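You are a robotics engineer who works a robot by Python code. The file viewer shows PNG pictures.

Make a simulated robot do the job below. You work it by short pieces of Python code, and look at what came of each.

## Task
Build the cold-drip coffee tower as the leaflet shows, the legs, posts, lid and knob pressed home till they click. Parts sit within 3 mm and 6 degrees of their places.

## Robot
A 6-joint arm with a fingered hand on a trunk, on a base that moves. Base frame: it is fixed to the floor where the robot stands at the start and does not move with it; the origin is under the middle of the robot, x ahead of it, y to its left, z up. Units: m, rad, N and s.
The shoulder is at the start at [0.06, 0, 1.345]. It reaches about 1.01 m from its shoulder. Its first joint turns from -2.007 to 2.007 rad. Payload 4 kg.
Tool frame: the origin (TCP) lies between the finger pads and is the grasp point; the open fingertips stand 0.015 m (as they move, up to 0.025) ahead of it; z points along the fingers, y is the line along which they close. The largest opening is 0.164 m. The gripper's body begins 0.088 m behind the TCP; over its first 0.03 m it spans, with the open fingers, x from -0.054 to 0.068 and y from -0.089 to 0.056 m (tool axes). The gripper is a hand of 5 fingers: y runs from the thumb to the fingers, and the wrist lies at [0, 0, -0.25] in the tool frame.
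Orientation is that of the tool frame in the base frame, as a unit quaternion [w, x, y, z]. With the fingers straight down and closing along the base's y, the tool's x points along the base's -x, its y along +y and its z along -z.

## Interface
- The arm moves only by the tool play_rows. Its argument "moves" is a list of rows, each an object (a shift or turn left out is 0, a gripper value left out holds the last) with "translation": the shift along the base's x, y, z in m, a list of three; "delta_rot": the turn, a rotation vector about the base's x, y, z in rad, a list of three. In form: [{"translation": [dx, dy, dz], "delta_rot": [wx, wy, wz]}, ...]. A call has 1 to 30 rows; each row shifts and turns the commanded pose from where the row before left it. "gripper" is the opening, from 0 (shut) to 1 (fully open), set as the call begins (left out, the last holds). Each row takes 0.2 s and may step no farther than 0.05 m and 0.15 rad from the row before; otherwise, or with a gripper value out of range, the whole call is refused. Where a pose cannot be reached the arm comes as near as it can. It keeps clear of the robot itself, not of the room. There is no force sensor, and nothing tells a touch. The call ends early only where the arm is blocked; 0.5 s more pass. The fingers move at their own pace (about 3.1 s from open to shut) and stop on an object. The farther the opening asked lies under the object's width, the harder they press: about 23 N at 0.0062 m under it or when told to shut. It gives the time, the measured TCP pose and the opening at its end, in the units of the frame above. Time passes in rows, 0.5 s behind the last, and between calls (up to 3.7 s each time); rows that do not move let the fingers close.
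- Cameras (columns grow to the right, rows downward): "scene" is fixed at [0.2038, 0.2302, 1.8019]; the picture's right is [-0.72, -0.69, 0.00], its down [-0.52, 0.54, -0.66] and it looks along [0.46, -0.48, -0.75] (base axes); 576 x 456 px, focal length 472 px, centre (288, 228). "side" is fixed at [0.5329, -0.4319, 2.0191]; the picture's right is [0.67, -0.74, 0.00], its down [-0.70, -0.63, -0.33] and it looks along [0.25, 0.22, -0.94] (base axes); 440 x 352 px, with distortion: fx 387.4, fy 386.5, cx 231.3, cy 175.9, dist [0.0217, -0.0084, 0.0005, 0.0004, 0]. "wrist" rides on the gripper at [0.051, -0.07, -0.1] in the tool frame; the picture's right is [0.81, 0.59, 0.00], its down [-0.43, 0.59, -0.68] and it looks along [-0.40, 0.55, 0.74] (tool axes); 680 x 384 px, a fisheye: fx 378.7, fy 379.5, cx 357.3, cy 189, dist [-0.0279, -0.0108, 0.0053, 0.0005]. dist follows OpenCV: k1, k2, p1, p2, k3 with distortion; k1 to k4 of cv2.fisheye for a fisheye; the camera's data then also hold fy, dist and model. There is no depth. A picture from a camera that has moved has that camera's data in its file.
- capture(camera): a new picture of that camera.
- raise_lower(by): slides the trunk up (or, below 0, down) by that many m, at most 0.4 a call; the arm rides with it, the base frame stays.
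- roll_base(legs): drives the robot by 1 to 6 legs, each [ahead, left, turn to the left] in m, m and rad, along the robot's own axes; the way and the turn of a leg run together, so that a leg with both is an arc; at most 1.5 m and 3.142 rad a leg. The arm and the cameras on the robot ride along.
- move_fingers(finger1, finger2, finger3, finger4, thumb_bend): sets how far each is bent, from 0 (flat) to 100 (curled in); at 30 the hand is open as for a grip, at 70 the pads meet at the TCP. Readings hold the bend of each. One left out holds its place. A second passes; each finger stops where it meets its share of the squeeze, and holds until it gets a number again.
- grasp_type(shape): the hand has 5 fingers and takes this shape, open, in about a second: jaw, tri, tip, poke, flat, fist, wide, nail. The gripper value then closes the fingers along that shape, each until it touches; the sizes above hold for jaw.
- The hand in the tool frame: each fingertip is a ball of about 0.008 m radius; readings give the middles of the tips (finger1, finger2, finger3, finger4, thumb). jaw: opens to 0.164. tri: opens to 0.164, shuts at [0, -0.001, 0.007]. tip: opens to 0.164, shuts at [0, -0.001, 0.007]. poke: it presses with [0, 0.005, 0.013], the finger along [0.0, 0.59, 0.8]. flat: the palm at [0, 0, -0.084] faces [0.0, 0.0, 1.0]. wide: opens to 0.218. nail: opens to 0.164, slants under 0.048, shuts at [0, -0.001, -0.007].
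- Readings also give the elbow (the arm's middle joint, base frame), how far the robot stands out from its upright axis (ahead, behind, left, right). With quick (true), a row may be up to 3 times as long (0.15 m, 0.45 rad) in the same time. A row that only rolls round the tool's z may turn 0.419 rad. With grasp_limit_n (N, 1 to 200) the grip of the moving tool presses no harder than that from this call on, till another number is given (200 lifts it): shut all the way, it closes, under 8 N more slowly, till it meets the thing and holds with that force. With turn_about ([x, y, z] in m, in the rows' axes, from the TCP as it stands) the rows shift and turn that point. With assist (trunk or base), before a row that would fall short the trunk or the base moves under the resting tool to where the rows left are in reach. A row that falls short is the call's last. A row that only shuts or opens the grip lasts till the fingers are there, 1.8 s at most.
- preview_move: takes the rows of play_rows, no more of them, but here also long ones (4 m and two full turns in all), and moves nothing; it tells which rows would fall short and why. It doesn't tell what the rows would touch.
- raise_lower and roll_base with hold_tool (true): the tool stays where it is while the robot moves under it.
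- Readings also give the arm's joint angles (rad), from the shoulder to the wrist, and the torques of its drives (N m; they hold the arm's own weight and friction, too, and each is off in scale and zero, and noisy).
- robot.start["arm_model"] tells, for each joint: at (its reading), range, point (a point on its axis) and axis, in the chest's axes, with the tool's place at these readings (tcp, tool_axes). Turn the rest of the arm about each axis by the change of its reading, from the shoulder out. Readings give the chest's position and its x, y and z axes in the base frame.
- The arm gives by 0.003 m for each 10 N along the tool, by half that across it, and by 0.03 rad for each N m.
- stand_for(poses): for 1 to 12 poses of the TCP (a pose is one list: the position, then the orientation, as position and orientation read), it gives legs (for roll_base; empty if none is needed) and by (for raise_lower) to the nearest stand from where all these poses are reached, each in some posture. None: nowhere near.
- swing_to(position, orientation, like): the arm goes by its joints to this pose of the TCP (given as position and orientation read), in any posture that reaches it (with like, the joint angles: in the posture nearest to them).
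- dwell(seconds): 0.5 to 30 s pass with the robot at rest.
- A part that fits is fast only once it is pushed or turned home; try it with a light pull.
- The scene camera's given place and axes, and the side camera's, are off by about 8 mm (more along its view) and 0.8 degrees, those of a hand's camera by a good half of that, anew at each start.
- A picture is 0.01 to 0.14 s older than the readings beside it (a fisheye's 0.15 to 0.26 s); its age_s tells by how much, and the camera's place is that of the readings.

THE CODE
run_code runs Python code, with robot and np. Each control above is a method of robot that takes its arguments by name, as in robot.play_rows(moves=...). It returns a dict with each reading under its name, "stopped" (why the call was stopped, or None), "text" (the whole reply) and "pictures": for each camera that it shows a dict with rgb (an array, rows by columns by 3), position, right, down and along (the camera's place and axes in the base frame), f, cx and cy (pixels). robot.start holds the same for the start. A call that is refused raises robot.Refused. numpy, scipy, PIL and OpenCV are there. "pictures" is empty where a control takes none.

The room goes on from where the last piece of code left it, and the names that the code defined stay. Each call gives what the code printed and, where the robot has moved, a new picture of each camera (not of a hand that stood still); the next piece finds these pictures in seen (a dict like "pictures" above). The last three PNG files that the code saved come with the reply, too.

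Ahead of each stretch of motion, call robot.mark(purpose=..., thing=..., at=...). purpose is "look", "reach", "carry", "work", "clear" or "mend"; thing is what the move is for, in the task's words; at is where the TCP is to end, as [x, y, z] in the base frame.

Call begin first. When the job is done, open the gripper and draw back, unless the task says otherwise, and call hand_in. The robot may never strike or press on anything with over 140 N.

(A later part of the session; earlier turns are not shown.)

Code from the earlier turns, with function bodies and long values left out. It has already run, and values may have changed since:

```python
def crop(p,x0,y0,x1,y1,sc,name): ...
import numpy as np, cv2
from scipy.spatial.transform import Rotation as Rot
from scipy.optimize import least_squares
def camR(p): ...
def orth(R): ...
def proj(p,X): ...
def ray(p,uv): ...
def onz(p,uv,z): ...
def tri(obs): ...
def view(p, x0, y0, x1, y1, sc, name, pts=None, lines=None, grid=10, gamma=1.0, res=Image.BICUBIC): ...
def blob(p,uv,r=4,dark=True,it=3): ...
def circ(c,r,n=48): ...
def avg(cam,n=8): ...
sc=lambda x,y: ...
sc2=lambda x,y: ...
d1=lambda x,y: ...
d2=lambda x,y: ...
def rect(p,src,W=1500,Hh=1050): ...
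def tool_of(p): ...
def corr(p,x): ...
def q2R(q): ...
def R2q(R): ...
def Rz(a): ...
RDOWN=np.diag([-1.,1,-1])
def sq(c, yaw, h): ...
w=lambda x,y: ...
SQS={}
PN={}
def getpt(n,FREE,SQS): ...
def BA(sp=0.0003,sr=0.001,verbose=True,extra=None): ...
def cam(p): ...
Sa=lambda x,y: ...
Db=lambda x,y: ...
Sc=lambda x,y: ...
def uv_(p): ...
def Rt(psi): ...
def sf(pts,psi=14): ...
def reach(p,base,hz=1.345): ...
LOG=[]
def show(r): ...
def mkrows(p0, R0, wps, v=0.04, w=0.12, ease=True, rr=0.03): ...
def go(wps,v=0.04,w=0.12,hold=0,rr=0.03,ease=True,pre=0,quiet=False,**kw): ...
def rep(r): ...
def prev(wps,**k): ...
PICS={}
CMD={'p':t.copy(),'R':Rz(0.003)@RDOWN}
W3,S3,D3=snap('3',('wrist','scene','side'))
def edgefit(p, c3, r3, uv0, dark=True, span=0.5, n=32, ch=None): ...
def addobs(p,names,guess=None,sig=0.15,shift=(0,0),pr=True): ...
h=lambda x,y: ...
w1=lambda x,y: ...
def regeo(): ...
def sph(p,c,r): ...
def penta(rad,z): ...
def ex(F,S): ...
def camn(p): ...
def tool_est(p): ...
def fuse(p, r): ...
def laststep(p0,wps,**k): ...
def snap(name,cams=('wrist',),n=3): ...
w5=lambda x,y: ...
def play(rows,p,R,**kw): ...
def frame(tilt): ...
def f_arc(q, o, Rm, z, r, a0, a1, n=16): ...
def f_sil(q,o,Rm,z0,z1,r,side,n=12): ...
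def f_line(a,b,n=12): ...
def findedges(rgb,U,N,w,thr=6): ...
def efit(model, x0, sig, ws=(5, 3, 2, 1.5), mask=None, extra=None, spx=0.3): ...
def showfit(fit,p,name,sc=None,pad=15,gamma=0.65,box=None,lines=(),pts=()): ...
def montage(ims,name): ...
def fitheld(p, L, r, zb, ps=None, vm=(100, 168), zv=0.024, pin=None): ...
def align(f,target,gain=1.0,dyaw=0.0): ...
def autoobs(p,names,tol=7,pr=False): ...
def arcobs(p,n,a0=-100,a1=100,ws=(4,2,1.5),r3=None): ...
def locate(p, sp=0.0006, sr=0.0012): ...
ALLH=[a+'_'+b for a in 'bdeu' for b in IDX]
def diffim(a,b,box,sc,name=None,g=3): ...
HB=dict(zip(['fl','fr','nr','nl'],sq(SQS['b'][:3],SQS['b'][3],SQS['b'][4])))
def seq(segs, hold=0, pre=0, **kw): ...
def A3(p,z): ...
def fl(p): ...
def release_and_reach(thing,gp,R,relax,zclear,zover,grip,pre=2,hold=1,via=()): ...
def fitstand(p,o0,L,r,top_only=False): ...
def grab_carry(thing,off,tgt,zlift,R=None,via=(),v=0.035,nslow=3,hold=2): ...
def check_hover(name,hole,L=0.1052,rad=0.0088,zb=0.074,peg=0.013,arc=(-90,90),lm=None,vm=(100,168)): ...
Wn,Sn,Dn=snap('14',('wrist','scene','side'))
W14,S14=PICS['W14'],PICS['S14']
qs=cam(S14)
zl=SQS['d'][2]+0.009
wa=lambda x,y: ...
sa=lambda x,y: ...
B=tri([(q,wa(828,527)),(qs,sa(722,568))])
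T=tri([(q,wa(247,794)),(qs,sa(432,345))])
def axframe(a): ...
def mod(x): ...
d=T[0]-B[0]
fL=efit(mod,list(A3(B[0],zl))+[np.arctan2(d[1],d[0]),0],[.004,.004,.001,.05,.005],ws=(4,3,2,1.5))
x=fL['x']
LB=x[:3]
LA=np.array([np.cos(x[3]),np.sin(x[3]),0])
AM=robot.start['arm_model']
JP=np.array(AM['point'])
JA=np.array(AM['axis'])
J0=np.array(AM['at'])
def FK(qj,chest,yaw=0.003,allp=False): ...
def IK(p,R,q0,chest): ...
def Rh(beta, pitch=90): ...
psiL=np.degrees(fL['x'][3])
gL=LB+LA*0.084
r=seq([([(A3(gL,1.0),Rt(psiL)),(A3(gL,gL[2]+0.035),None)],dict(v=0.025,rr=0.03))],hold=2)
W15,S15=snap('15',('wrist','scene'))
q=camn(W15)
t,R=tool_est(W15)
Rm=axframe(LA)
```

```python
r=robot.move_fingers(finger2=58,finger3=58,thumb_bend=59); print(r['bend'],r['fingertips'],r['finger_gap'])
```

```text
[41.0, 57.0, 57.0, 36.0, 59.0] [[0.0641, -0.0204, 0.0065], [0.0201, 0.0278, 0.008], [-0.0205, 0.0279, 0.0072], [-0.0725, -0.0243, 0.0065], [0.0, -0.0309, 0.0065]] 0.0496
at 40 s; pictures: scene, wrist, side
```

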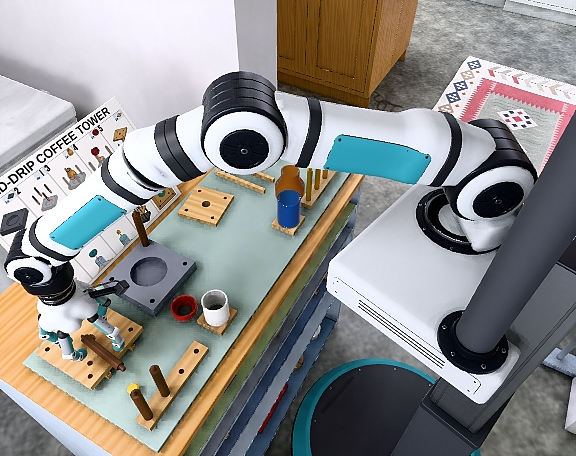

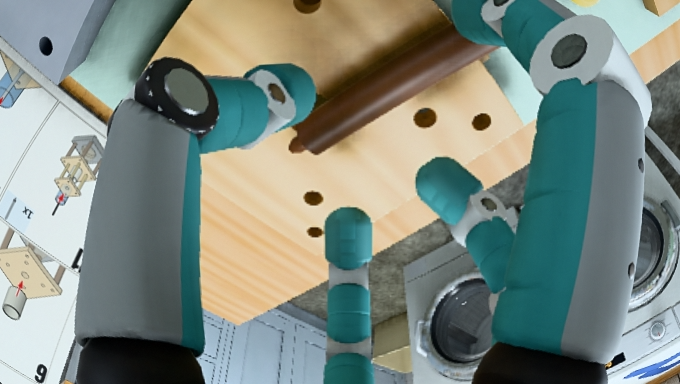

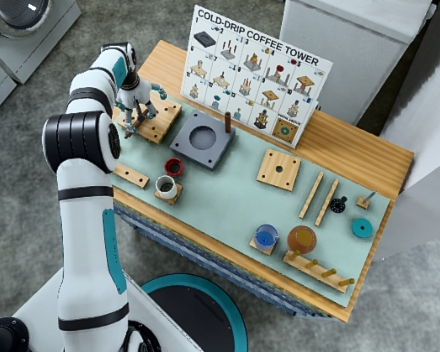

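```python
p=gL+[0.0003,-0.0015,0]; p[2]=0.9366
r=seq([([(p,None)],dict(v=0.009))],hold=2); print(r['fingertips'])
W16=snap('16'); autoobs(W16,ALLH); locate(W16); t,R=tool_est(W16); print('tool-cmd',(t-CMD['p'])*1000,'leg axis in tool',R.T@(LB+LA*0.084-t),R.T@LA)
q=camn(W16)
view(W16,0,0,680,384,2,'a.png',grid=50,lines=[proj(q,f_sil(q,LB,Rm,0,0.1052,0.0088,s)) for s in (1,-1)])
```

```text
t 41.2 cmd [0.7848 0.1567 0.9366] read-cmd [-0.9 -0.1 -1.2] rot [-2.3  3.9 -3.4] gap 0.0496
   bend [41.0, 57.0, 57.0, 36.0, 59.0] tq [-0.63, -27.29, -0.55, -7.87, -0.03, 0.14, -0.1] q [-0.843, 1.23, 0.0, 1.063, 0.002, 0.848, -0.86] chest [0.2768, -0.3456, 1.3461]
[[0.0641, -0.0204, 0.0065], [0.0201, 0.0278, 0.008], [-0.0205, 0.0279, 0.0072], [-0.0725, -0.0243, 0.0065], [0.0, -0.0309, 0.0065]]
   snap 16 cam-cmd [-0.2 -0.7  0.5] rot [-0.9  0.1 -4.3]
  obs W16 {'d_fl': [1.2, -0.8], 'd_nl': [2.3, -1.4]}
  locate W16 [-0.71  0.52  0.66  0.45  0.33  0.32] rms 0.05 []
tool-cmd [ 0.5708  0.0018 -0.4371] leg axis in tool [0.0007 0.0016 0.0085] [-1.      0.004  -0.0011]
at 41 s; pictures: scene, wrist, side, a.png
```

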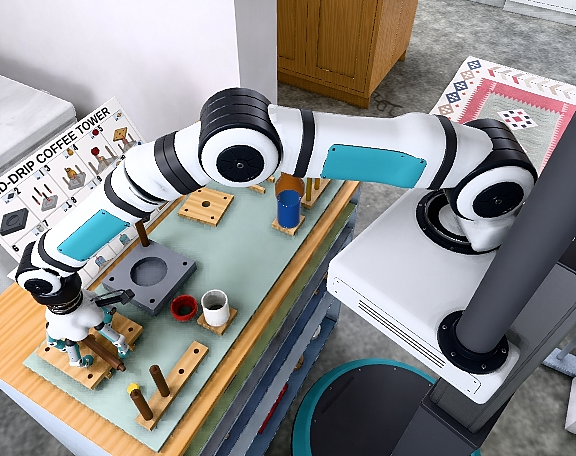

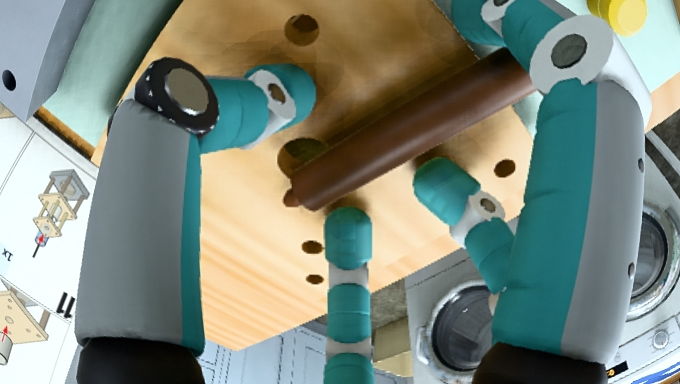

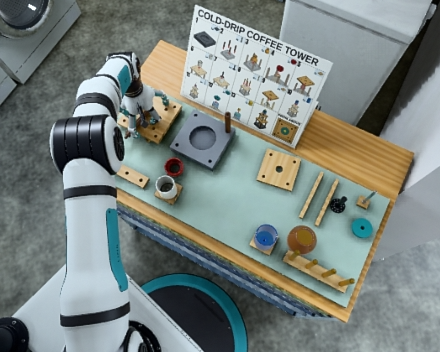

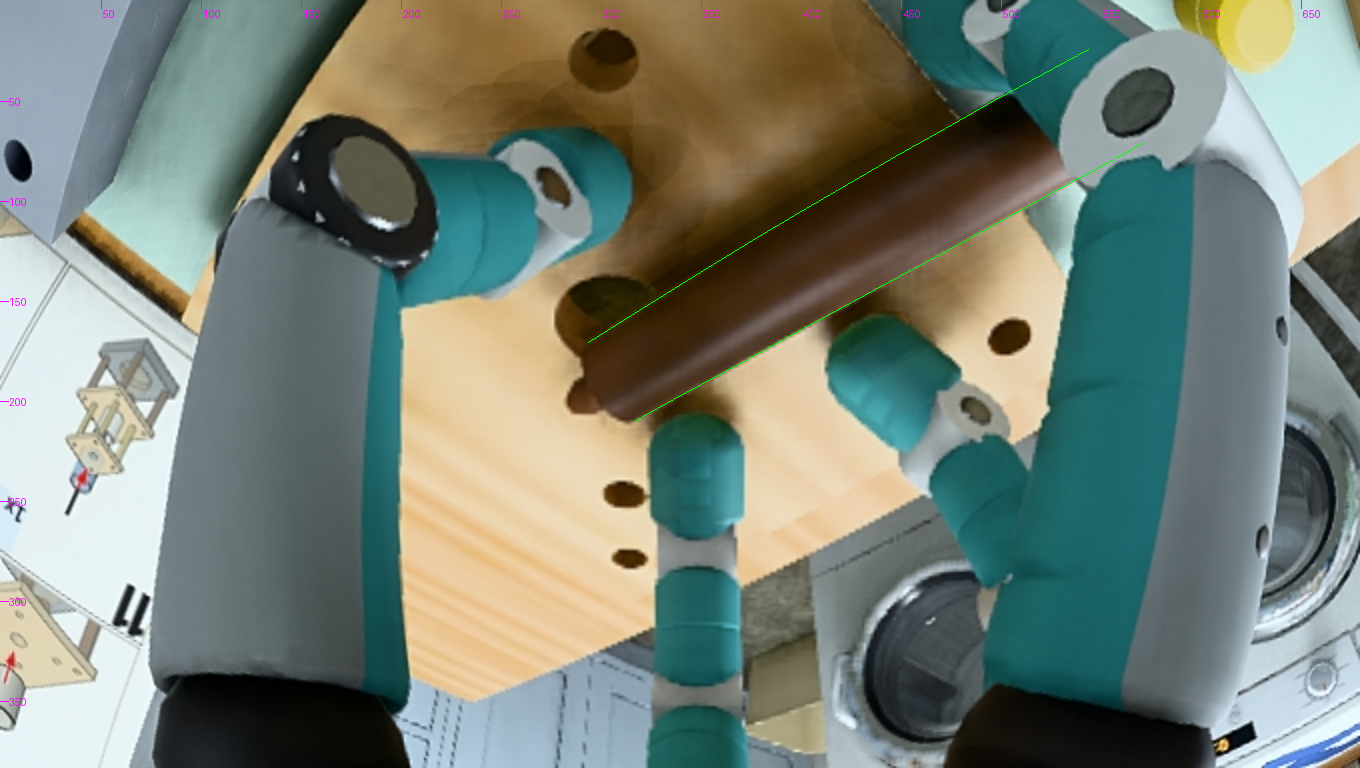

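```python
r=robot.move_fingers(finger2=70,finger3=70,thumb_bend=70); print(r['time_s'],r['bend'],r['fingertips'],r['finger_gap'])
r=robot.dwell(seconds=1.0); LOG.append(r); rep(r); print(r['fingertips'])
W17=snap('17'); q=cam(W17)
view(W17,200,0,640,290,3,'a.png',grid=50,lines=[proj(q,f_sil(q,LB,Rm,0,0.1052,0.0088,s)) for s in (1,-1)])
```

```text
42.5 [41.0, 59.0, 59.0, 36.0, 70.0] [[0.0641, -0.0204, 0.0065], [0.0168, 0.0222, 0.0086], [-0.0159, 0.0251, 0.0083], [-0.0725, -0.0243, 0.0065], [-0.0002, -0.0058, 0.0072]] 0.0504
t 43.5 cmd [0.7848 0.1567 0.9366] read-cmd [ 0.5 -0.6 -0.6] rot [-0.1  2.  -3.4] gap 0.0504
   bend [41.0, 59.0, 59.0, 36.0, 70.0] tq [-1.55, -25.72, -0.39, -7.65, 0.03, -0.07, -0.04] q [-0.841, 1.229, 0.0, 1.065, 0.002, 0.846, -0.862] chest [0.2774, -0.3453, 1.345]
[[0.0641, -0.0204, 0.0065], [0.0169, 0.0239, 0.0082], [-0.0164, 0.0249, 0.0076], [-0.0725, -0.0243, 0.0065], [-0.0002, -0.0058, 0.0072]]
   snap 17 cam-cmd [-0.1 -0.9  0.9] rot [-0.6 -0.5 -3.3]
at 43 s; pictures: scene, wrist, side, a.png
```

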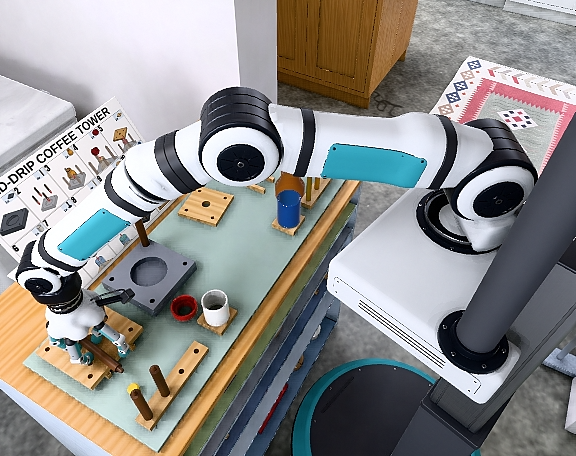

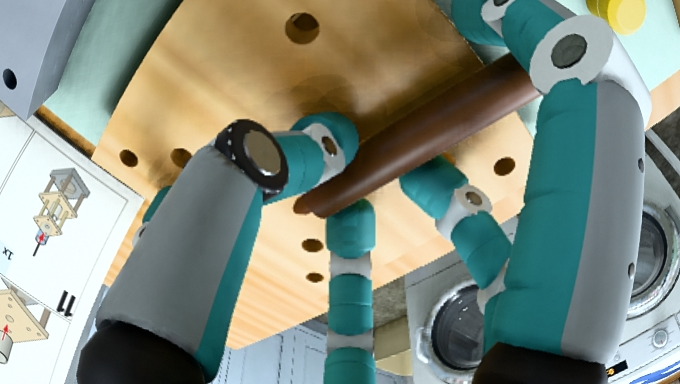

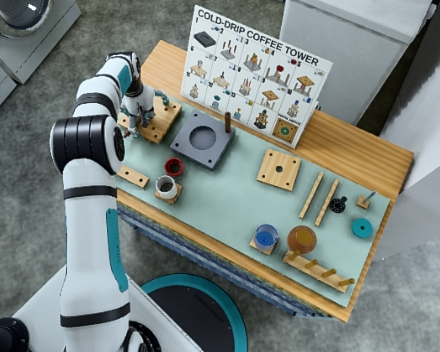

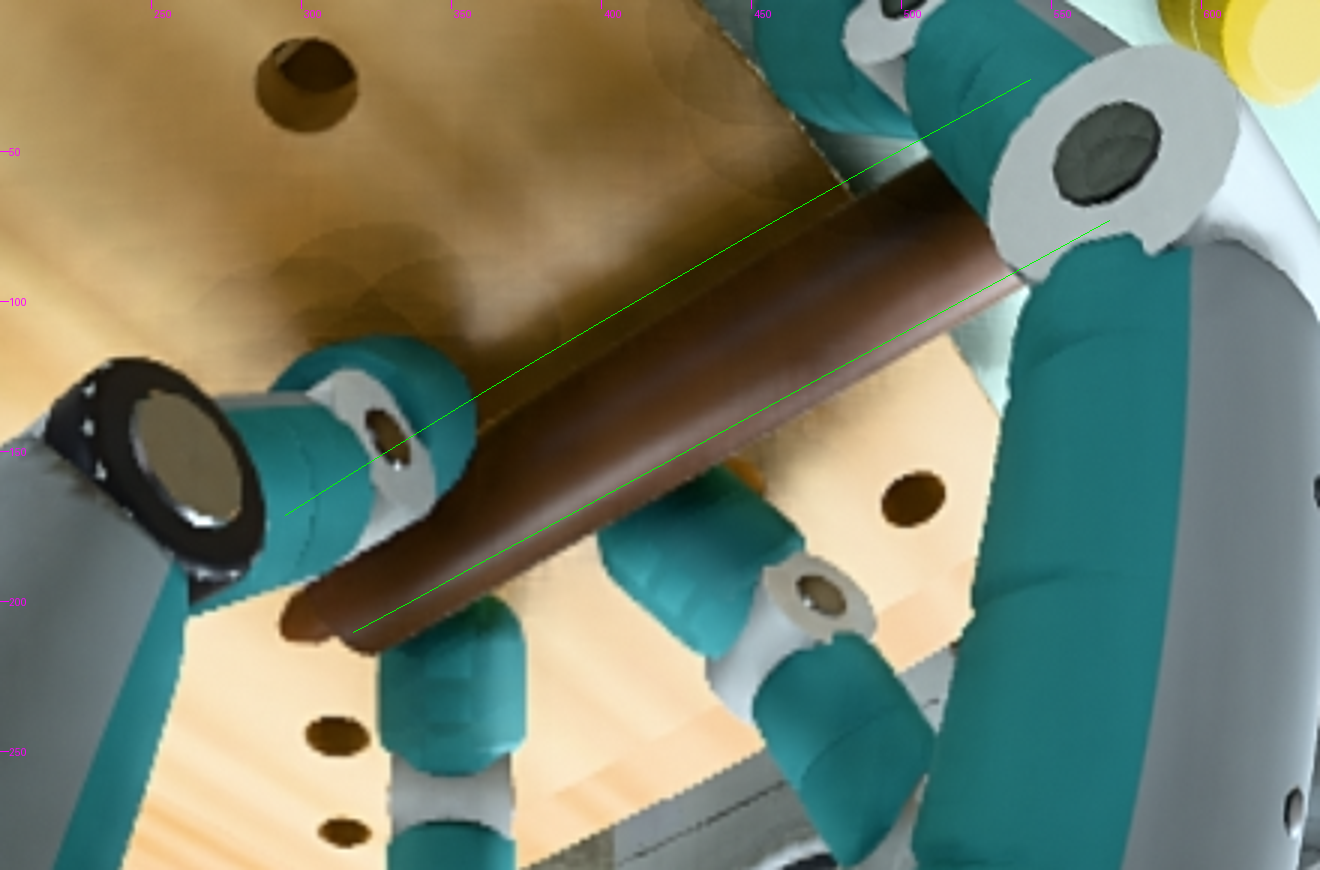

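```python
r=robot.move_fingers(finger2=68,finger3=68,thumb_bend=78); print(r['time_s'],r['bend'],r['fingertips'],r['finger_gap'])
r=robot.dwell(seconds=0.5); LOG.append(r); rep(r); print(r['fingertips'])
W17b=snap('17b'); q=cam(W17b)
view(W17b,200,0,640,290,3,'a.png',grid=50,lines=[proj(q,f_sil(q,LB,Rm,0,0.1052,0.0088,s)) for s in (1,-1)])
```

```text
44.4 [41.0, 59.0, 59.0, 36.0, 68.0] [[0.0641, -0.0204, 0.0065], [0.0164, 0.0236, 0.0098], [-0.0158, 0.0242, 0.0099], [-0.0725, -0.0243, 0.0065], [0.0006, -0.005, 0.0032]] 0.051
t 44.9 cmd [0.7848 0.1567 0.9366] read-cmd [1.3 0.3 2.9] rot [ 1.9  2.1 -3.4] gap 0.0510
   bend [41.0, 59.0, 59.0, 36.0, 69.0] tq [-1.25, -23.51, -0.19, -6.49, 0.05, -0.26, -0.05] q [-0.841, 1.225, 0.0, 1.065, 0.003, 0.848, -0.864] chest [0.277, -0.3457, 1.345]
[[0.0641, -0.0204, 0.0065], [0.0164, 0.0236, 0.0098], [-0.0158, 0.0242, 0.0099], [-0.0725, -0.0243, 0.0065], [0.0, -0.0057, 0.0039]]
   snap 17b cam-cmd [0.9 0.8 3.3] rot [ 3.3 -1.1 -3.7]
at 45 s; pictures: scene, wrist, side, a.png
```

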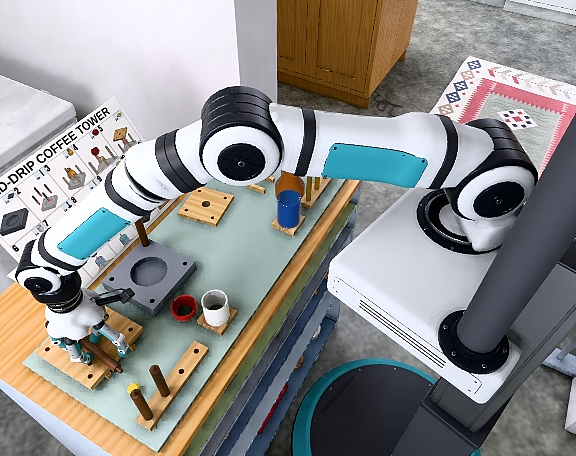

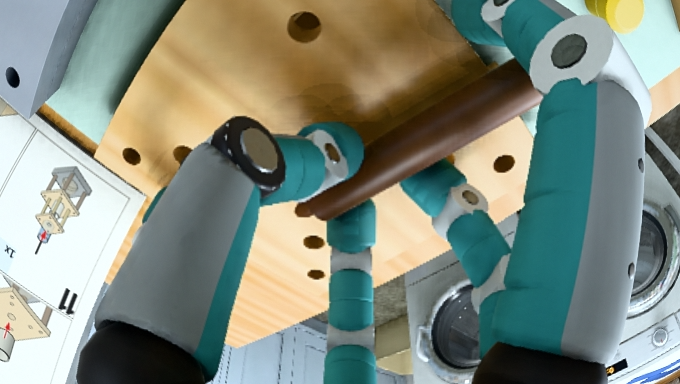

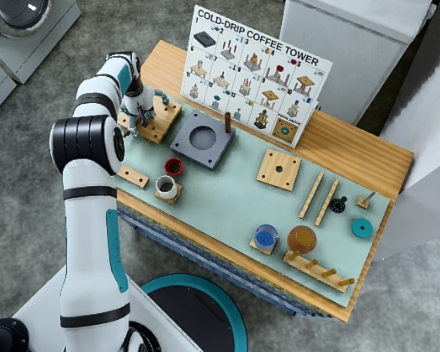

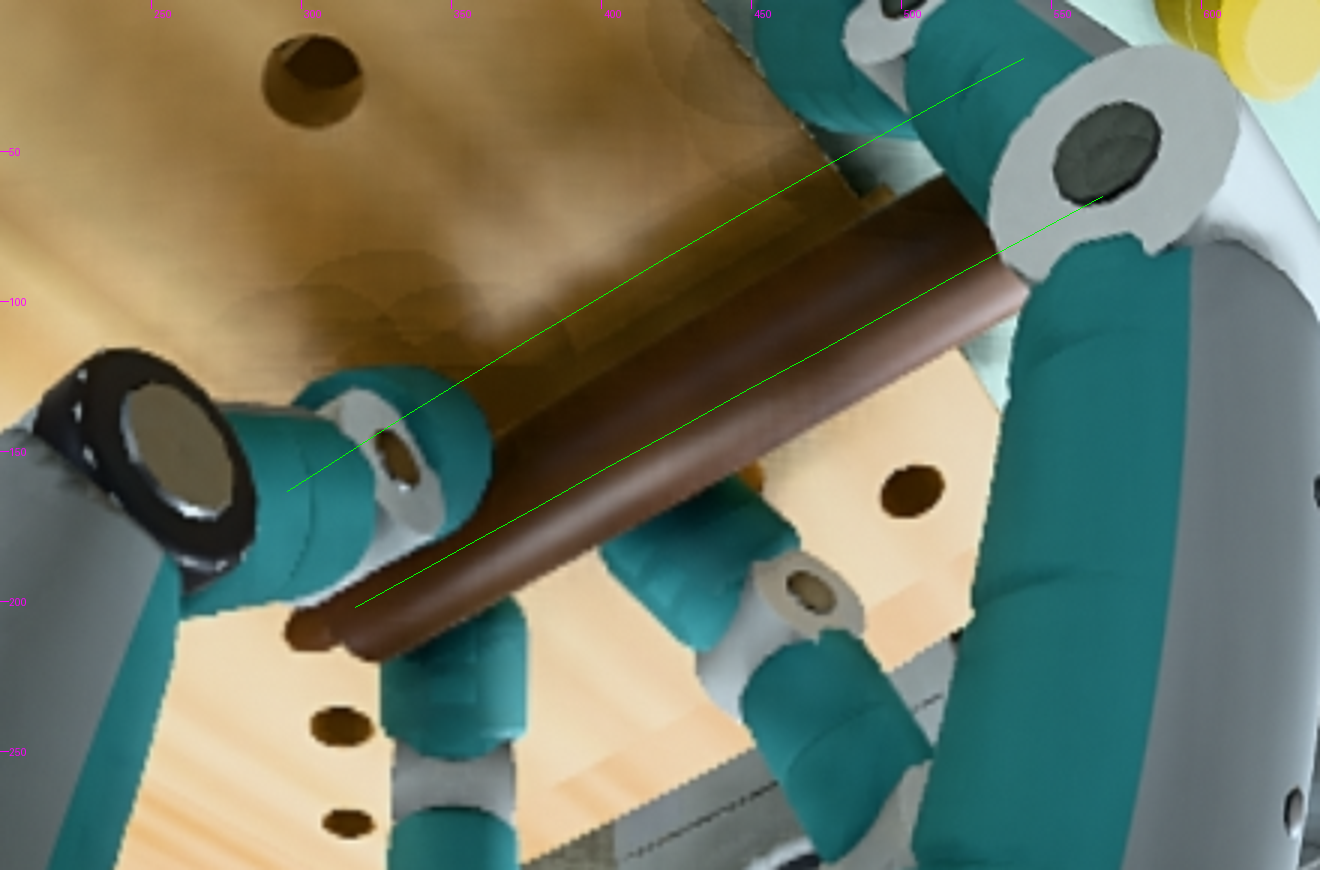

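```python
r=seq([([(CMD['p']+[0,0,0.024],None)],dict(v=0.006,ease=False))],hold=2); print(r['fingertips'])
W18,S18=snap('18',('wrist','scene')); autoobs(W18,ALLH); locate(W18)
def fitside(p,o0,a0,extra_pics=(),sil=(0.03,0.098)):
    # leg held across the fingers; o0,a0: bottom shoulder and axis in the tool frame
    q=camn(p); t,R=tool_est(p); R0=axframe(np.array(a0,float))
    def pose(x): return t+R@x[:3], R@R0@frame(x[3:5])
    def mod(x):
        o,Rm=pose(x); F=[(p,q,f_sil(q,o,Rm,sil[0],sil[1],0.0088,s,40)) for s in (1,-1)]
        F+=[(p,q,f_arc(q,o,Rm,0.1052,0.0088,-85,85,14),0.5)]
        for ps in extra_pics:
            qs=cam(ps); F+=[(ps,qs,f_sil(qs,o,Rm,0.002,0.035,0.0088,s,12),0.6) for s in (1,-1)]
        return F
    f=efit(mod,list(o0)+[0,0],[.002,.004,.004,.05,.05],ws=(7,4,3,2,1.5)); o,Rm=pose(f['x']); f['o']=o; f['ax']=Rm[:,2]; f['Rm']=Rm; f['t']=t; f['R']=R
    f['ot']=f['x'][:3]; f['at']=R.T@f['ax']; print('in tool',f['ot']*1000,f['at'],'sd',f['sd']*1000,'rms %.2f'%f['rms'],f['mean']); return f
f=fitside(W18,[0.0845,0.008,0.0065],[-1,0,0],[S18]); qs=cam(S18)
montage([showfit(f,W18,None,sc=3,box=(270,20,580,250)),showfit(f,S18,None,sc=10,pad=14,lines=[proj(qs,f_arc(qs,f['o'],f['Rm'],0,0.0088,-180,180,30))])],'a.png')
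```

```text
t 46.2 cmd [0.7848 0.1567 0.9606] read-cmd [ 1.4 -0.  -0.9] rot [-4.  -0.3 -3.4] gap 0.0512
   bend [41.0, 58.0, 59.0, 36.0, 71.0] tq [-0.91, -28.14, -0.43, -9.17, 0.02, 0.16, -0.08] q [-0.841, 1.18, 0.0, 1.096, -0.002, 0.867, -0.86] chest [0.2784, -0.3451, 1.3442]
[[0.0641, -0.0204, 0.0065], [0.0164, 0.0236, 0.0098], [-0.0158, 0.0242, 0.0099], [-0.0725, -0.0243, 0.0065], [0.0003, -0.0044, 0.0021]]
   snap 18 cam-cmd [ 0.2 -0.3 -1.2] rot [-2.   1.8 -4.5]
  obs W18 {'b_fl': [1.1, -0.2], 'd_fr': [1.8, -0.3], 'e_fr': [1.8, -0.3]}
  locate W18 [-0.79  0.08 -0.15  0.43  0.55 -0.52] rms 0.10 []
in tool [82.017   7.9885  9.3094] [-0.9998  0.0057 -0.0198] sd [0.3562 0.1965 0.2846 5.9119 4.5458] rms 0.16 [0.03, -0.03, 0.19, -0.16, 0.03]
at 46 s; pictures: scene, wrist, side, a.png
```

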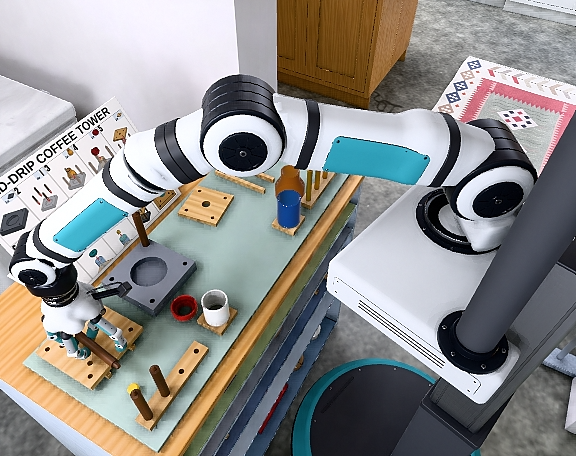

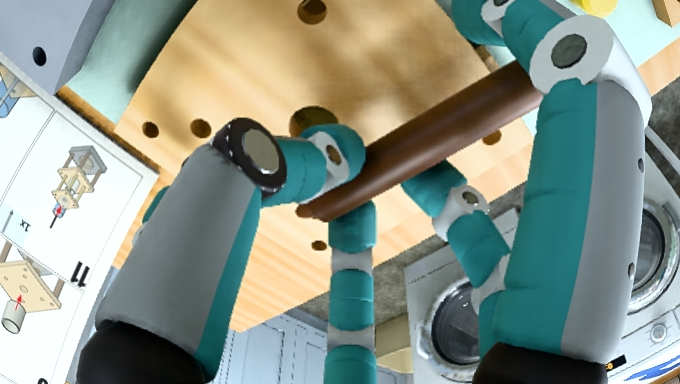

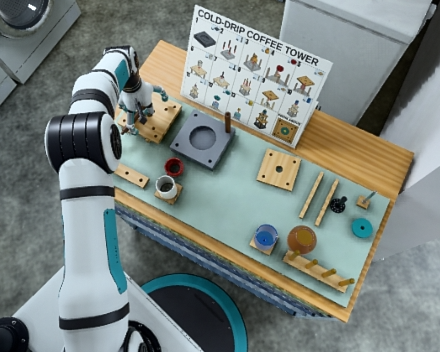

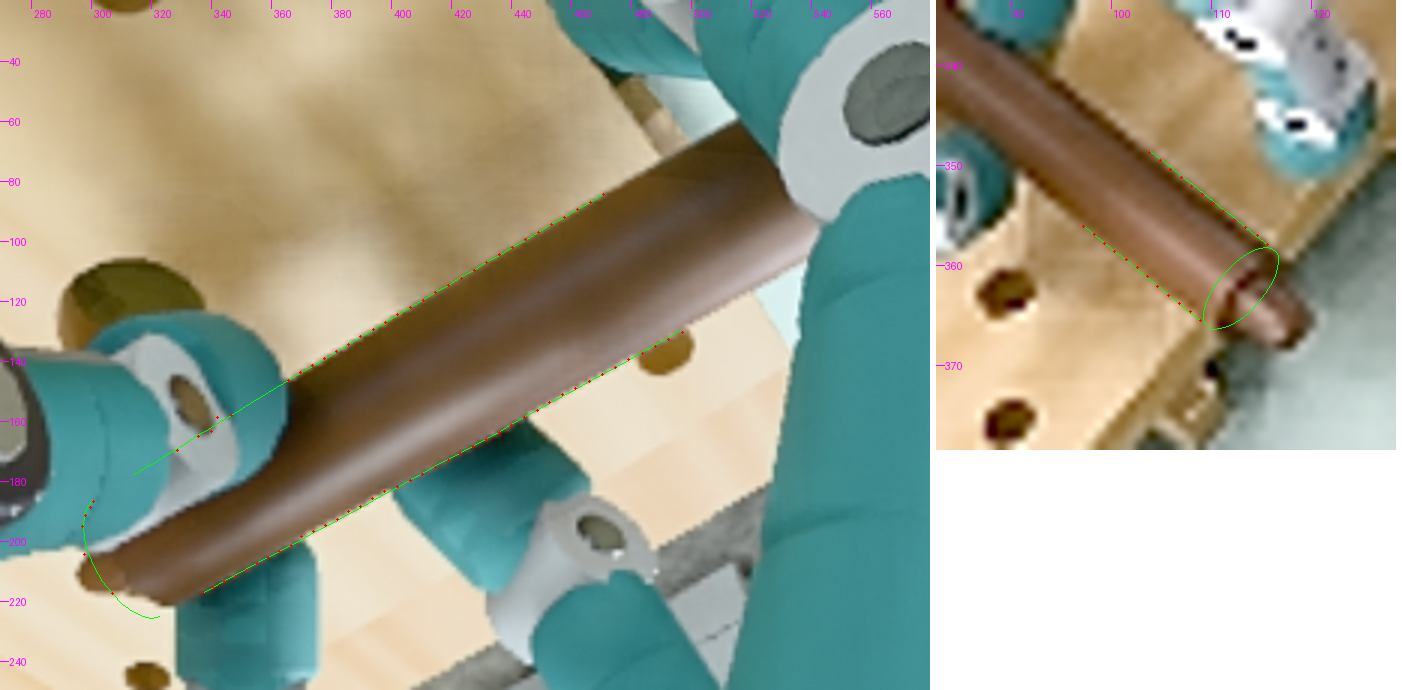

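```python
r=robot.move_fingers(finger1=54); LOG.append(r); print(r['time_s'],r['bend'],r['fingertips'])
W19,S19=snap('19',('wrist','scene'))
ot=np.array([0.0847,0.008,0.0093]); at=f['at']
def legpose(beta,target):
    R=Rh(beta); v=np.cross(R@at,[0,0,1.]); R=Rot.from_rotvec(v).as_matrix()@R; return np.array(target)-R@ot,R
ch=np.array([0.2765,-0.3465,1.345])
for beta in (42,45,48):
  for dz in (0.27,0.30):
    for hh in (0.0,0.03):
        p,R=legpose(beta,HB['nr']+[0,0,hh]); qq,c=IK(p,R,[-0.3,0.3,0,2.5,-0.5,-1.2,-1.4],ch-[0,0,dz]); print(beta,dz,hh,qq,FK(qq,ch-[0,0,dz],allp=True)[2][5])
```

```text
47.3 [54.0, 58.0, 58.0, 36.0, 72.0] [[0.0386, -0.0126, 0.0071], [0.0164, 0.0236, 0.0098], [-0.0157, 0.0253, 0.011], [-0.0725, -0.0243, 0.0065], [0.0, -0.0034, 0.0037]]
   snap 19 cam-cmd [ 0.3 -0.1 -1. ] rot [-2.2  2.  -4.6]
42 0.27 0.0 [-0.2279  0.3476  0.      2.5399 -0.5185 -1.3291 -1.4395] [ 0.6242 -0.2779  1.0123]
42 0.27 0.03 [-0.2278  0.239   0.      2.5539 -0.5324 -1.2472 -1.3901] [ 0.6242 -0.2779  1.0423]
42 0.3 0.0 [-0.2278  0.239   0.      2.5539 -0.5324 -1.2472 -1.3901] [ 0.6242 -0.2779  1.0123]
42 0.3 0.03 [-0.2278  0.1344  0.      2.5592 -0.5521 -1.1621 -1.3352] [ 0.6242 -0.2779  1.0423]
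45 0.27 0.0 [-0.1903  0.3576  0.      2.5188 -0.6117 -1.3321 -1.4133] [ 0.6338 -0.2874  1.0123]
45 0.27 0.03 [-0.1902  0.2516  0.      2.5325 -0.627  -1.2569 -1.3576] [ 0.6338 -0.2874  1.0423]
45 0.3 0.0 [-0.1902  0.2516  0.      2.5325 -0.627  -1.2569 -1.3576] [ 0.6338 -0.2874  1.0123]
45 0.3 0.03 [-0.1902  0.1495  0.      2.5377 -0.6483 -1.1791 -1.2961] [ 0.6338 -0.2874  1.0423]
48 0.27 0.0 [-0.1558  0.369   0.      2.4949 -0.7016 -1.3364 -1.3865] [ 0.6439 -0.2964  1.0123]
48 0.27 0.03 [-0.1558  0.2658  0.      2.5083 -0.7178 -1.2682 -1.3258] [ 0.6439 -0.2964  1.0423]
48 0.3 0.0 [-0.1558  0.2658  0.      2.5083 -0.7178 -1.2682 -1.3258] [ 0.6439 -0.2964  1.0123]
48 0.3 0.03 [-0.1558  0.1665  0.      2.5133 -0.7399 -1.1979 -1.2592] [ 0.6439 -0.2964  1.0423]
at 47 s; pictures: scene, wrist, side
```

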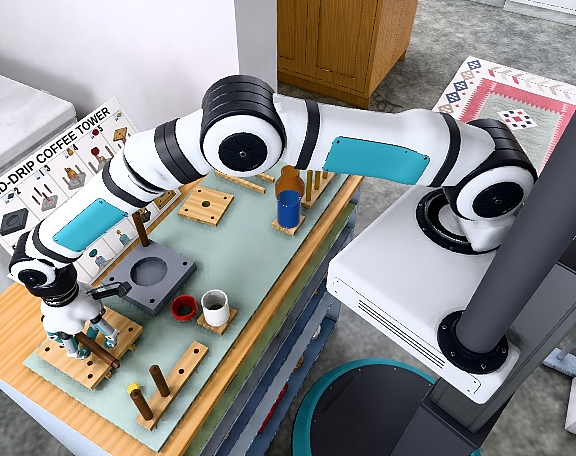

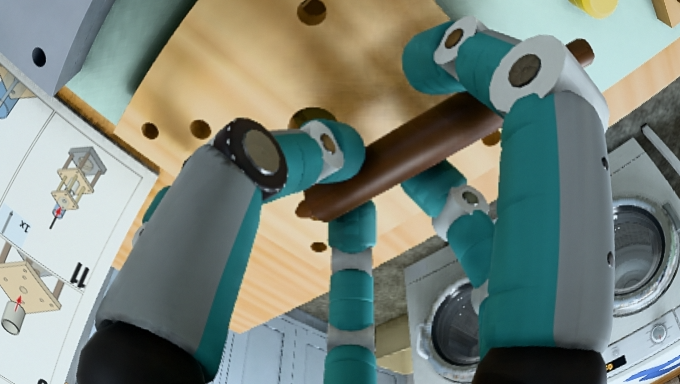

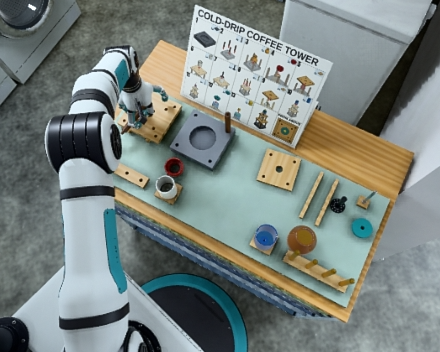

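```python
ch=np.array([0.2775,-0.3457,1.345]); DZ=0.28
pE,RE=legpose(46,HB['nr']+[0,0,0.04+DZ])
qS,_=IK(CMD['p'],CMD['R'],LOG[-1]['joint angles'],ch)
qM,_=IK(CMD['p']+[0,0,0.08],CMD['R'],qS,ch)
qE,_=IK(pE,RE,[-0.2,0.2,0,2.5,-0.6,-1.2,-1.3],ch); print(qS,qM,qE)
def sm(s): s=np.clip(s,0,1); return s*s*(3-2*s)
def jpath(s):
    qq=qM+(qE-qM)*s; qq[4]=qM[4]*(1-sm(s*3))+qE[4]*sm((s-0.62)/0.38); return qq
ss=np.linspace(0,1,41); poses=[FK(jpath(s),ch) for s in ss]
print(np.array([np.concatenate([p,p+R@ot,[jpath(s)[5]]]) for (p,R),s in zip(poses,ss)])[::4])
wps=[(p,R) for p,R in poses]
rowsS,pS,RS=mkrows(CMD['p'],CMD['R'],wps,v=0.03,w=0.11,rr=0.01); print(len(rowsS))
print(robot.preview_move(moves=rowsS[:30])['text'])
```

```text
[-0.8391  1.1764  0.      1.1049  0.0007  0.8601 -0.8646] [-0.8391  1.0244  0.      1.1705  0.0006  0.9466 -0.8646] [-0.1764  0.186   0.      2.5324 -0.6732 -1.2118 -1.3054]
[[ 0.7848  0.1567  1.0406  0.6997  0.1532  1.0313  0.9466]
 [ 0.8283  0.137   1.0523  0.7449  0.137   1.033   0.7308]
 [ 0.868   0.111   1.0699  0.7878  0.1154  1.0404  0.5149]
 [ 0.9023  0.0787  1.0931  0.8271  0.0882  1.0535  0.2991]
 [ 0.9296  0.0407  1.1214  0.8613  0.0556  1.0719  0.0832]
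 [ 0.9486 -0.0023  1.1539  0.8892  0.0179  1.0956 -0.1326]
 [ 0.9579 -0.0493  1.1898  0.9095 -0.0243  1.1239 -0.3484]
 [ 0.9524 -0.0894  1.2281  0.916  -0.0656  1.1544 -0.5643]
 [ 0.9203 -0.1005  1.2641  0.8963 -0.0868  1.1831 -0.7801]
 [ 0.8646 -0.0981  1.2941  0.8529 -0.0908  1.2096 -0.996 ]
 [ 0.8107 -0.1107  1.3273  0.8099 -0.0993  1.2425 -1.2118]]
24
every row is in reach
fingertips at the last pose, as now bent (base frame): [[0.825, -0.115, 1.288], [0.801, -0.086, 1.311], [0.802, -0.085, 1.343], [0.835, -0.121, 1.4], [0.817, -0.11, 1.327]]
at 47 s; pictures: scene, wrist, side
```

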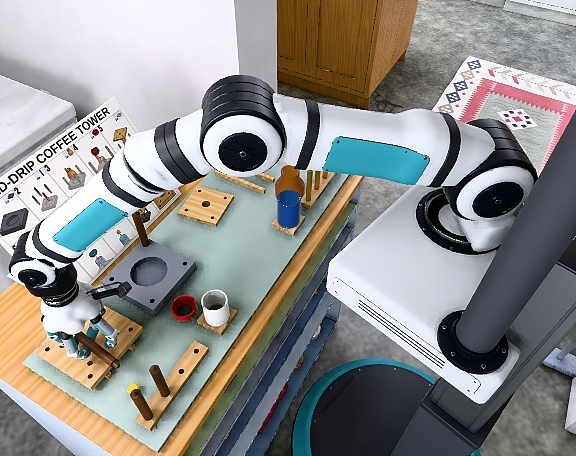

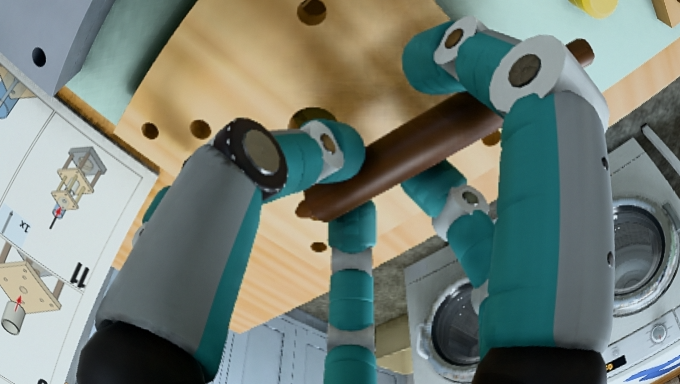

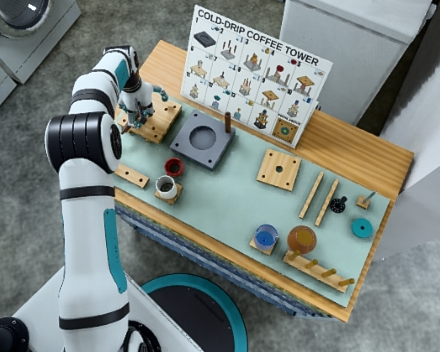

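```python
robot.mark(purpose='mend',thing='fallen second leg',at=fl(pE-[0,0,DZ+0.04]))
r=play(rowsS,pS,RS); print(r['fingertips']); print(r['elbow'],r['stands out'])
```

```text
t 52.6 cmd [ 0.8107 -0.1107  1.3273] read-cmd [ 0.9  0.4 -0. ] rot [-1.5  6.3  3.6] gap 0.0251
   bend [54.0, 58.0, 58.0, 36.0, 72.0] tq [-0.34, -11.91, -0.72, -7.05, 0.23, -1.39, -0.02] q [-0.19, 0.182, 0.0, 2.529, -0.667, -1.201, -1.3] chest [0.2762, -0.3481, 1.3445]
[[0.0386, -0.0126, 0.0071], [0.0164, 0.0236, 0.0098], [-0.0157, 0.0253, 0.011], [-0.0725, -0.0243, 0.0065], [0.0, -0.0034, 0.0037]]
[0.4359, -0.3294, 1.683] [0.573, 0.321, 0.308, 0.308]
at 53 s; pictures: scene, wrist, side
```

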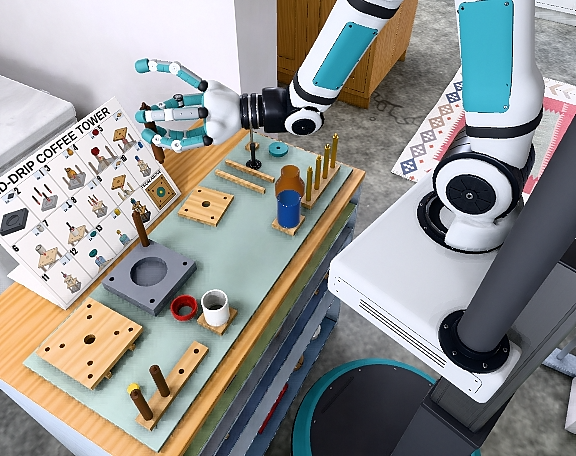

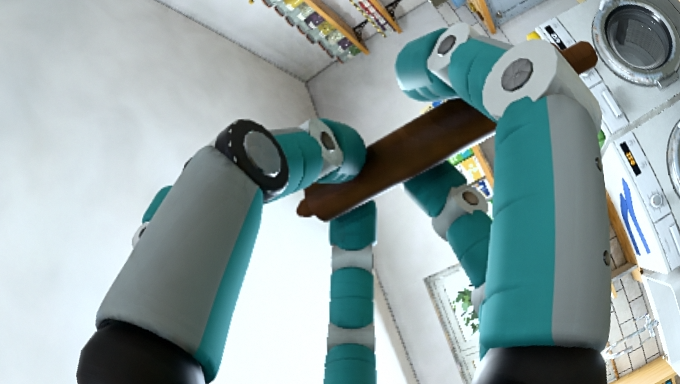

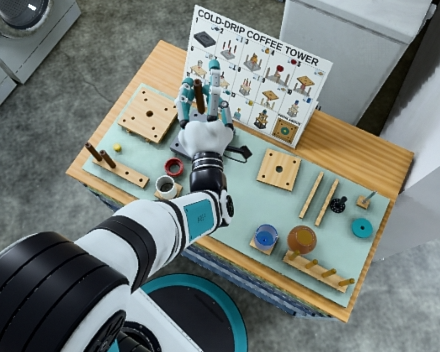

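```python
r=robot.raise_lower(by=-DZ); CMD['p']=CMD['p']-[0,0,DZ]; LOG.append(r); rep(r); print(r['stopped'],r['fingertips'])
r=robot.dwell(seconds=0.5); LOG.append(r); rep(r)
W20,S20,D20=snap('20',('wrist','scene','side'))
t,R=tool_of(W20); o=t+R@ot; Rm=axframe(R@at)
ims=[]
for p,box,s_ in ((S20,(150,215,215,285),9),(D20,(180,125,240,185),10)):
    qq=cam(p); ims.append(view(p,*box,s_,None,lines=[proj(qq,f_sil(qq,o,Rm,0,0.1052,0.0088,s)) for s in (1,-1)]+[proj(qq,circ(o,0.0088)),proj(qq,circ(HB['nr'],0.0053))],gamma=0.7))
montage(ims,'a.png'); qq=cam(W20)
view(W20,380,0,680,200,4,'b.png',grid=20,lines=[proj(qq,f_sil(qq,o,Rm,0,0.1052,0.0088,s)) for s in (1,-1)]+[proj(qq,circ(o,0.0088)),proj(qq,circ(HB['nr'],0.0053))],gamma=0.7)
```

```text
t 56.4 cmd [ 0.8107 -0.1107  1.0473] read-cmd [-1.3  2.   1.2] rot [0.1 2.5 6.7] gap 0.0251
   bend [54.0, 58.0, 58.0, 36.0, 72.0] tq [-0.39, -11.92, -0.55, -6.9, 0.29, -1.48, -0.17] q [-0.188, 0.178, 0.0, 2.529, -0.668, -1.201, -1.299] chest [0.2761, -0.3482, 1.066]
None [[0.0386, -0.0126, 0.0071], [0.0164, 0.0236, 0.0098], [-0.0157, 0.0253, 0.011], [-0.0725, -0.0243, 0.0065], [0.0, -0.0034, 0.0037]]
t 56.9 cmd [ 0.8107 -0.1107  1.0473] read-cmd [-1.   1.6  0.4] rot [-1.6  6.3  1. ] gap 0.0251
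   bend [54.0, 58.0, 58.0, 36.0, 72.0] tq [-0.86, -11.94, -0.48, -7.09, 0.31, -1.37, -0.11] q [-0.19, 0.182, 0.0, 2.529, -0.667, -1.201, -1.3] chest [0.2762, -0.3483, 1.0664]
   snap 20 cam-cmd [-2.7  0.3  0.3] rot [-1.7  3.5  3. ]
at 57 s; pictures: scene, wrist, side, a.png, b.png
```

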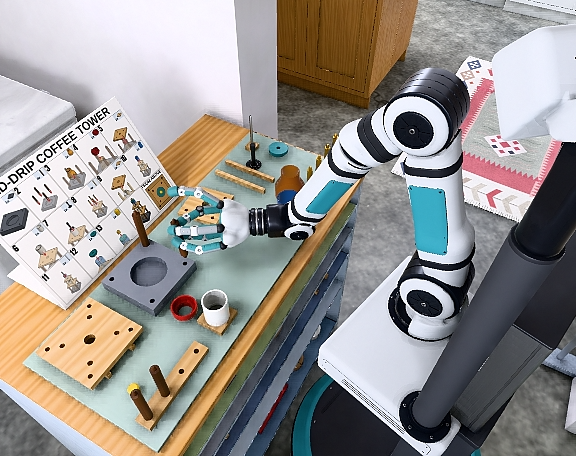

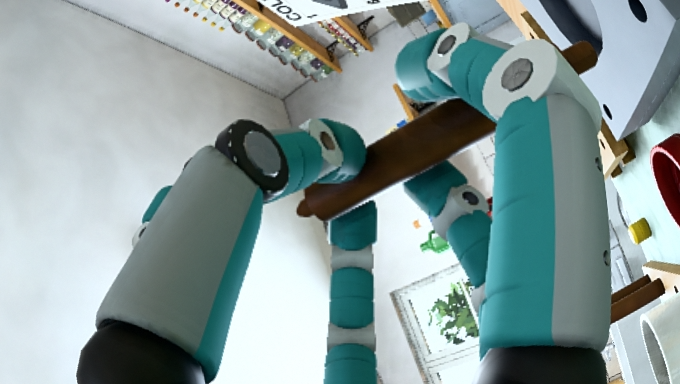

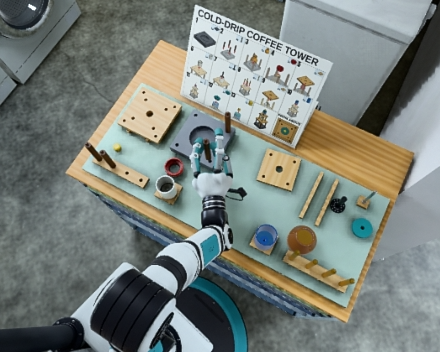

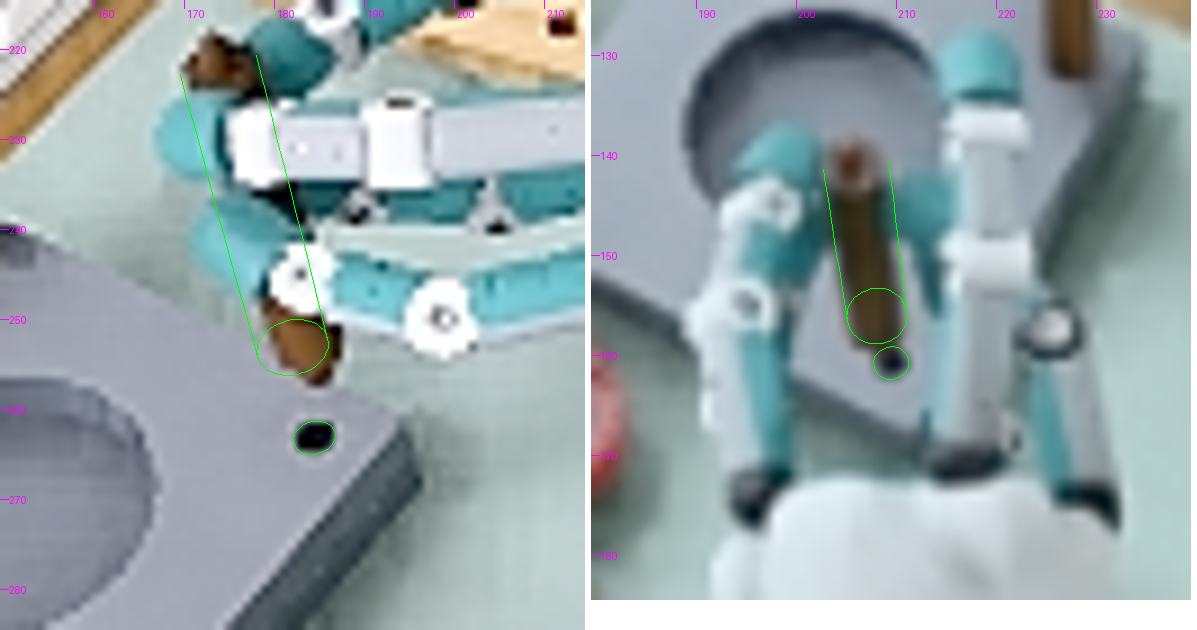

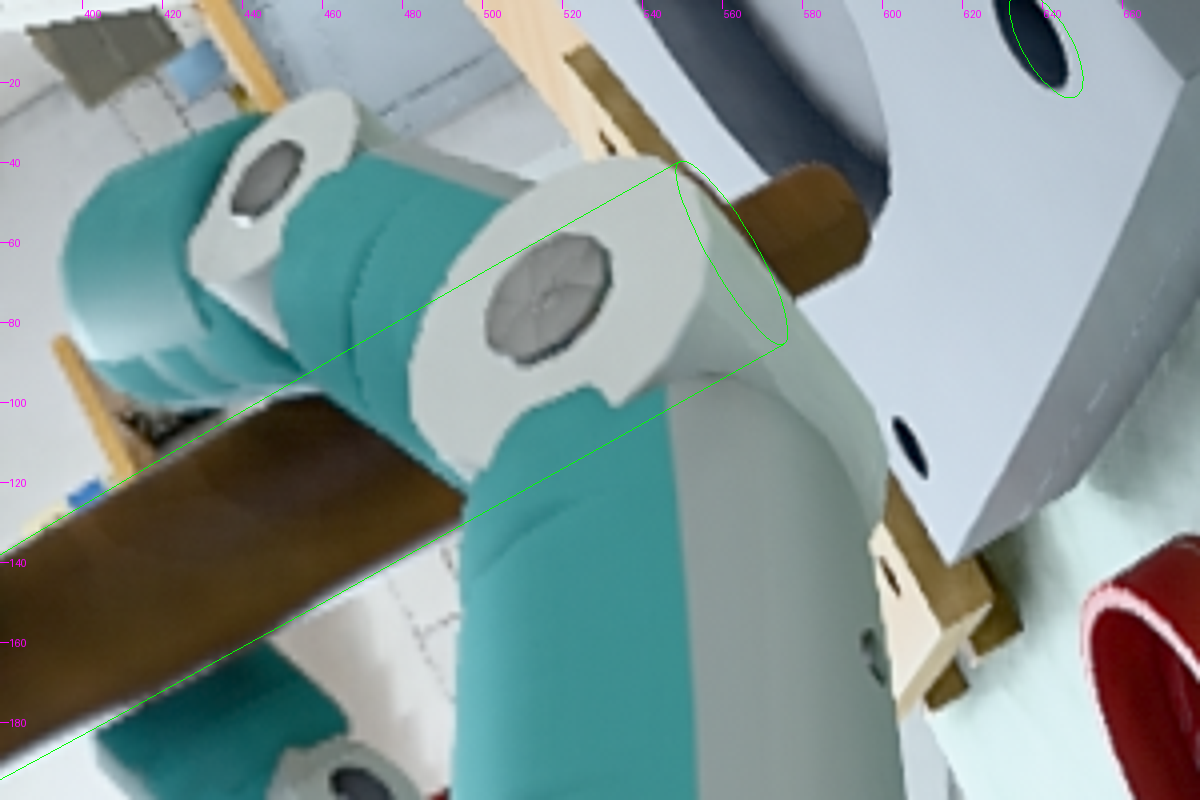

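```python
def loc_edges(p,feats,sig=(0.0012,0.002),ws=(5,3,2,1.5)):
    # camera pose from known 3D outlines
    q0=cam(p)
    f=efit(lambda x:[(p,corr(q0,x),X) for X in feats],np.zeros(6),[sig[0]]*3+[sig[1]]*3,ws=ws); PN[id(p)]=f['x']
    print('  loc',p['name'],np.round(f['x']*1000,2),'rms %.2f'%f['rms'],f['mean']); return f
# size of the base plate and well from the earlier clear view
q3=camn(W3); bc=SQS['b'][:3]; by=SQS['b'][3]
def modb(x):
    C=sq(bc,by,x[0]); F=[(W3,q3,f_line(C[i]*0.95+C[(i+1)%4]*0.05,C[i]*0.05+C[(i+1)%4]*0.95,20)) for i in range(4)]
    return F+[(W3,q3,circ(bc,x[1],40))]
fb=efit(modb,[0.072,0.037],[.003,.003]); print(fb['x'],fb['rms'],fb['mean']); BH,WR=fb['x']
def basefeats():
    C=sq(SQS['b'][:3],SQS['b'][3],BH); H=sq(SQS['b'][:3],SQS['b'][3],SQS['b'][4]); return C,H
C,H=basefeats()
fl_=loc_edges(W20,[circ(H[2],0.0053,24),circ(H[3],0.0053,16),f_line(C[2]*0.97+C[3]*0.03,C[2]*0.03+C[3]*0.97,25),f_line(C[3],C[3]*0.8+C[0]*0.2,8),f_arc(cam(W20),bc,np.eye(3),0,WR,-70,-10,15)])
def fitside2(p,ext,o0,a0):
    q=camn(p); t,R=tool_est(p); R0=axframe(np.array(a0,float))
    def pose(x): return t+R@x[:3], R@R0@frame(x[3:5])
    def mod(x):
        o,Rm=pose(x); F=[(p,q,f_sil(q,o,Rm,0.036,0.075,0.0088,s,25)) for s in (1,-1)]+[(p,q,f_sil(q,o,Rm,-0.0085,-0.002,x[5],s,8)) for s in (1,-1)]
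        for ps in ext:
            qs=cam(ps)
            if ps.get('model')=='radial': F+=[(ps,qs,f_sil(qs,o,Rm,0.002,0.1,0.0088,s,16),0.5) for s in (1,-1)]+[(ps,qs,f_arc(qs,o,Rm,0.1052,0.0088,90,270,10),0.5)]
            else: F+=[(ps,qs,f_sil(qs,o,Rm,0.0,0.012,0.0088,s,5),0.6) for s in (1,-1)]+[(ps,qs,f_arc(qs,o,Rm,0,0.0088,45,90,4),0.6),(ps,qs,f_arc(qs,o,Rm,0,0.0088,-90,-45,4),0.6)]
        return F
    f=efit(mod,list(o0)+[0,0,0.0048],[.0005,.003,.003,.05,.05,.0002],ws=(5,3,2,1.5)); o,Rm=pose(f['x']); f['o']=o; f['ax']=Rm[:,2]; f['Rm']=Rm; f['t']=t; f['R']=R
    f['ot']=f['x'][:3]; f['at']=R.T@f['ax']; print('in tool',f['ot']*1000,f['at'],'peg r',f['x'][5],'sd',f['sd']*1000,'rms %.2f'%f['rms'],f['mean']); print(' shoulder - hole',(o-HB['nr'])*1000,'tilt',np.degrees(f['ax'][:2]),'tool-cmd',(t-CMD['p'])*1000); return f
f=fitside2(W20,[],[0.0847,0.008,0.0065],[-1,0,0])
f=fitside2(W20,[S20,D20],[0.0847,0.008,0.0065],[-1,0,0]); q=camn(W20)
showfit(f,W20,'b.png',sc=4,box=(350,0,680,210),lines=[proj(q,X[2]) if False else proj(X[1],X[2]) for X in fl_['F']]+[proj(q,f_arc(q,f['o'],f['Rm'],-0.012,0.003,-180,180,20))])
montage([showfit(f,S20,None,sc=12,box=(165,215,200,270)),showfit(f,D20,None,sc=16,box=(195,130,220,170))],'a.png')
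```

```text
[0.0747 0.0416] 0.10417352555567597 [-0.07, 0.07, -0.07, 0.12, -0.06]
  loc W20 [ 0.43  1.11 -1.54  1.28  0.08 -0.42] rms 0.11 [0.2, 0.03, 0.01, -0.04, 0.05]
in tool [84.6805 17.0727 21.2382] [-0.971  -0.1281 -0.2021] peg r 0.00481901762509597 sd [ 0.5005  1.1542  1.5822 25.3944 18.5296  0.1581] rms 0.40 [0.07, 0.0, -0.03, None]
 shoulder - hole [-2.0681 14.4177 39.7952] tilt [ -1.4724 -12.8104] tool-cmd [-3.3596 -0.3938 -0.0125]
in tool [84.7491  7.968   7.2605] [-1.      0.0055  0.0013] peg r 0.004830769673100404 sd [0.4679 0.2078 0.2881 5.9789 4.4006 0.0362] rms 0.29 [-0.01, 0.1, 0.09, 0.03, -0.15, 0.21, -0.14, -0.38, -0.41, 0.08, -0.45]
 shoulder - hole [-5.1718 -1.9717 39.9802] tilt [1.1079 0.9149] tool-cmd [-3.3596 -0.3938 -0.0125]
at 57 s; pictures: b.png, a.png
```

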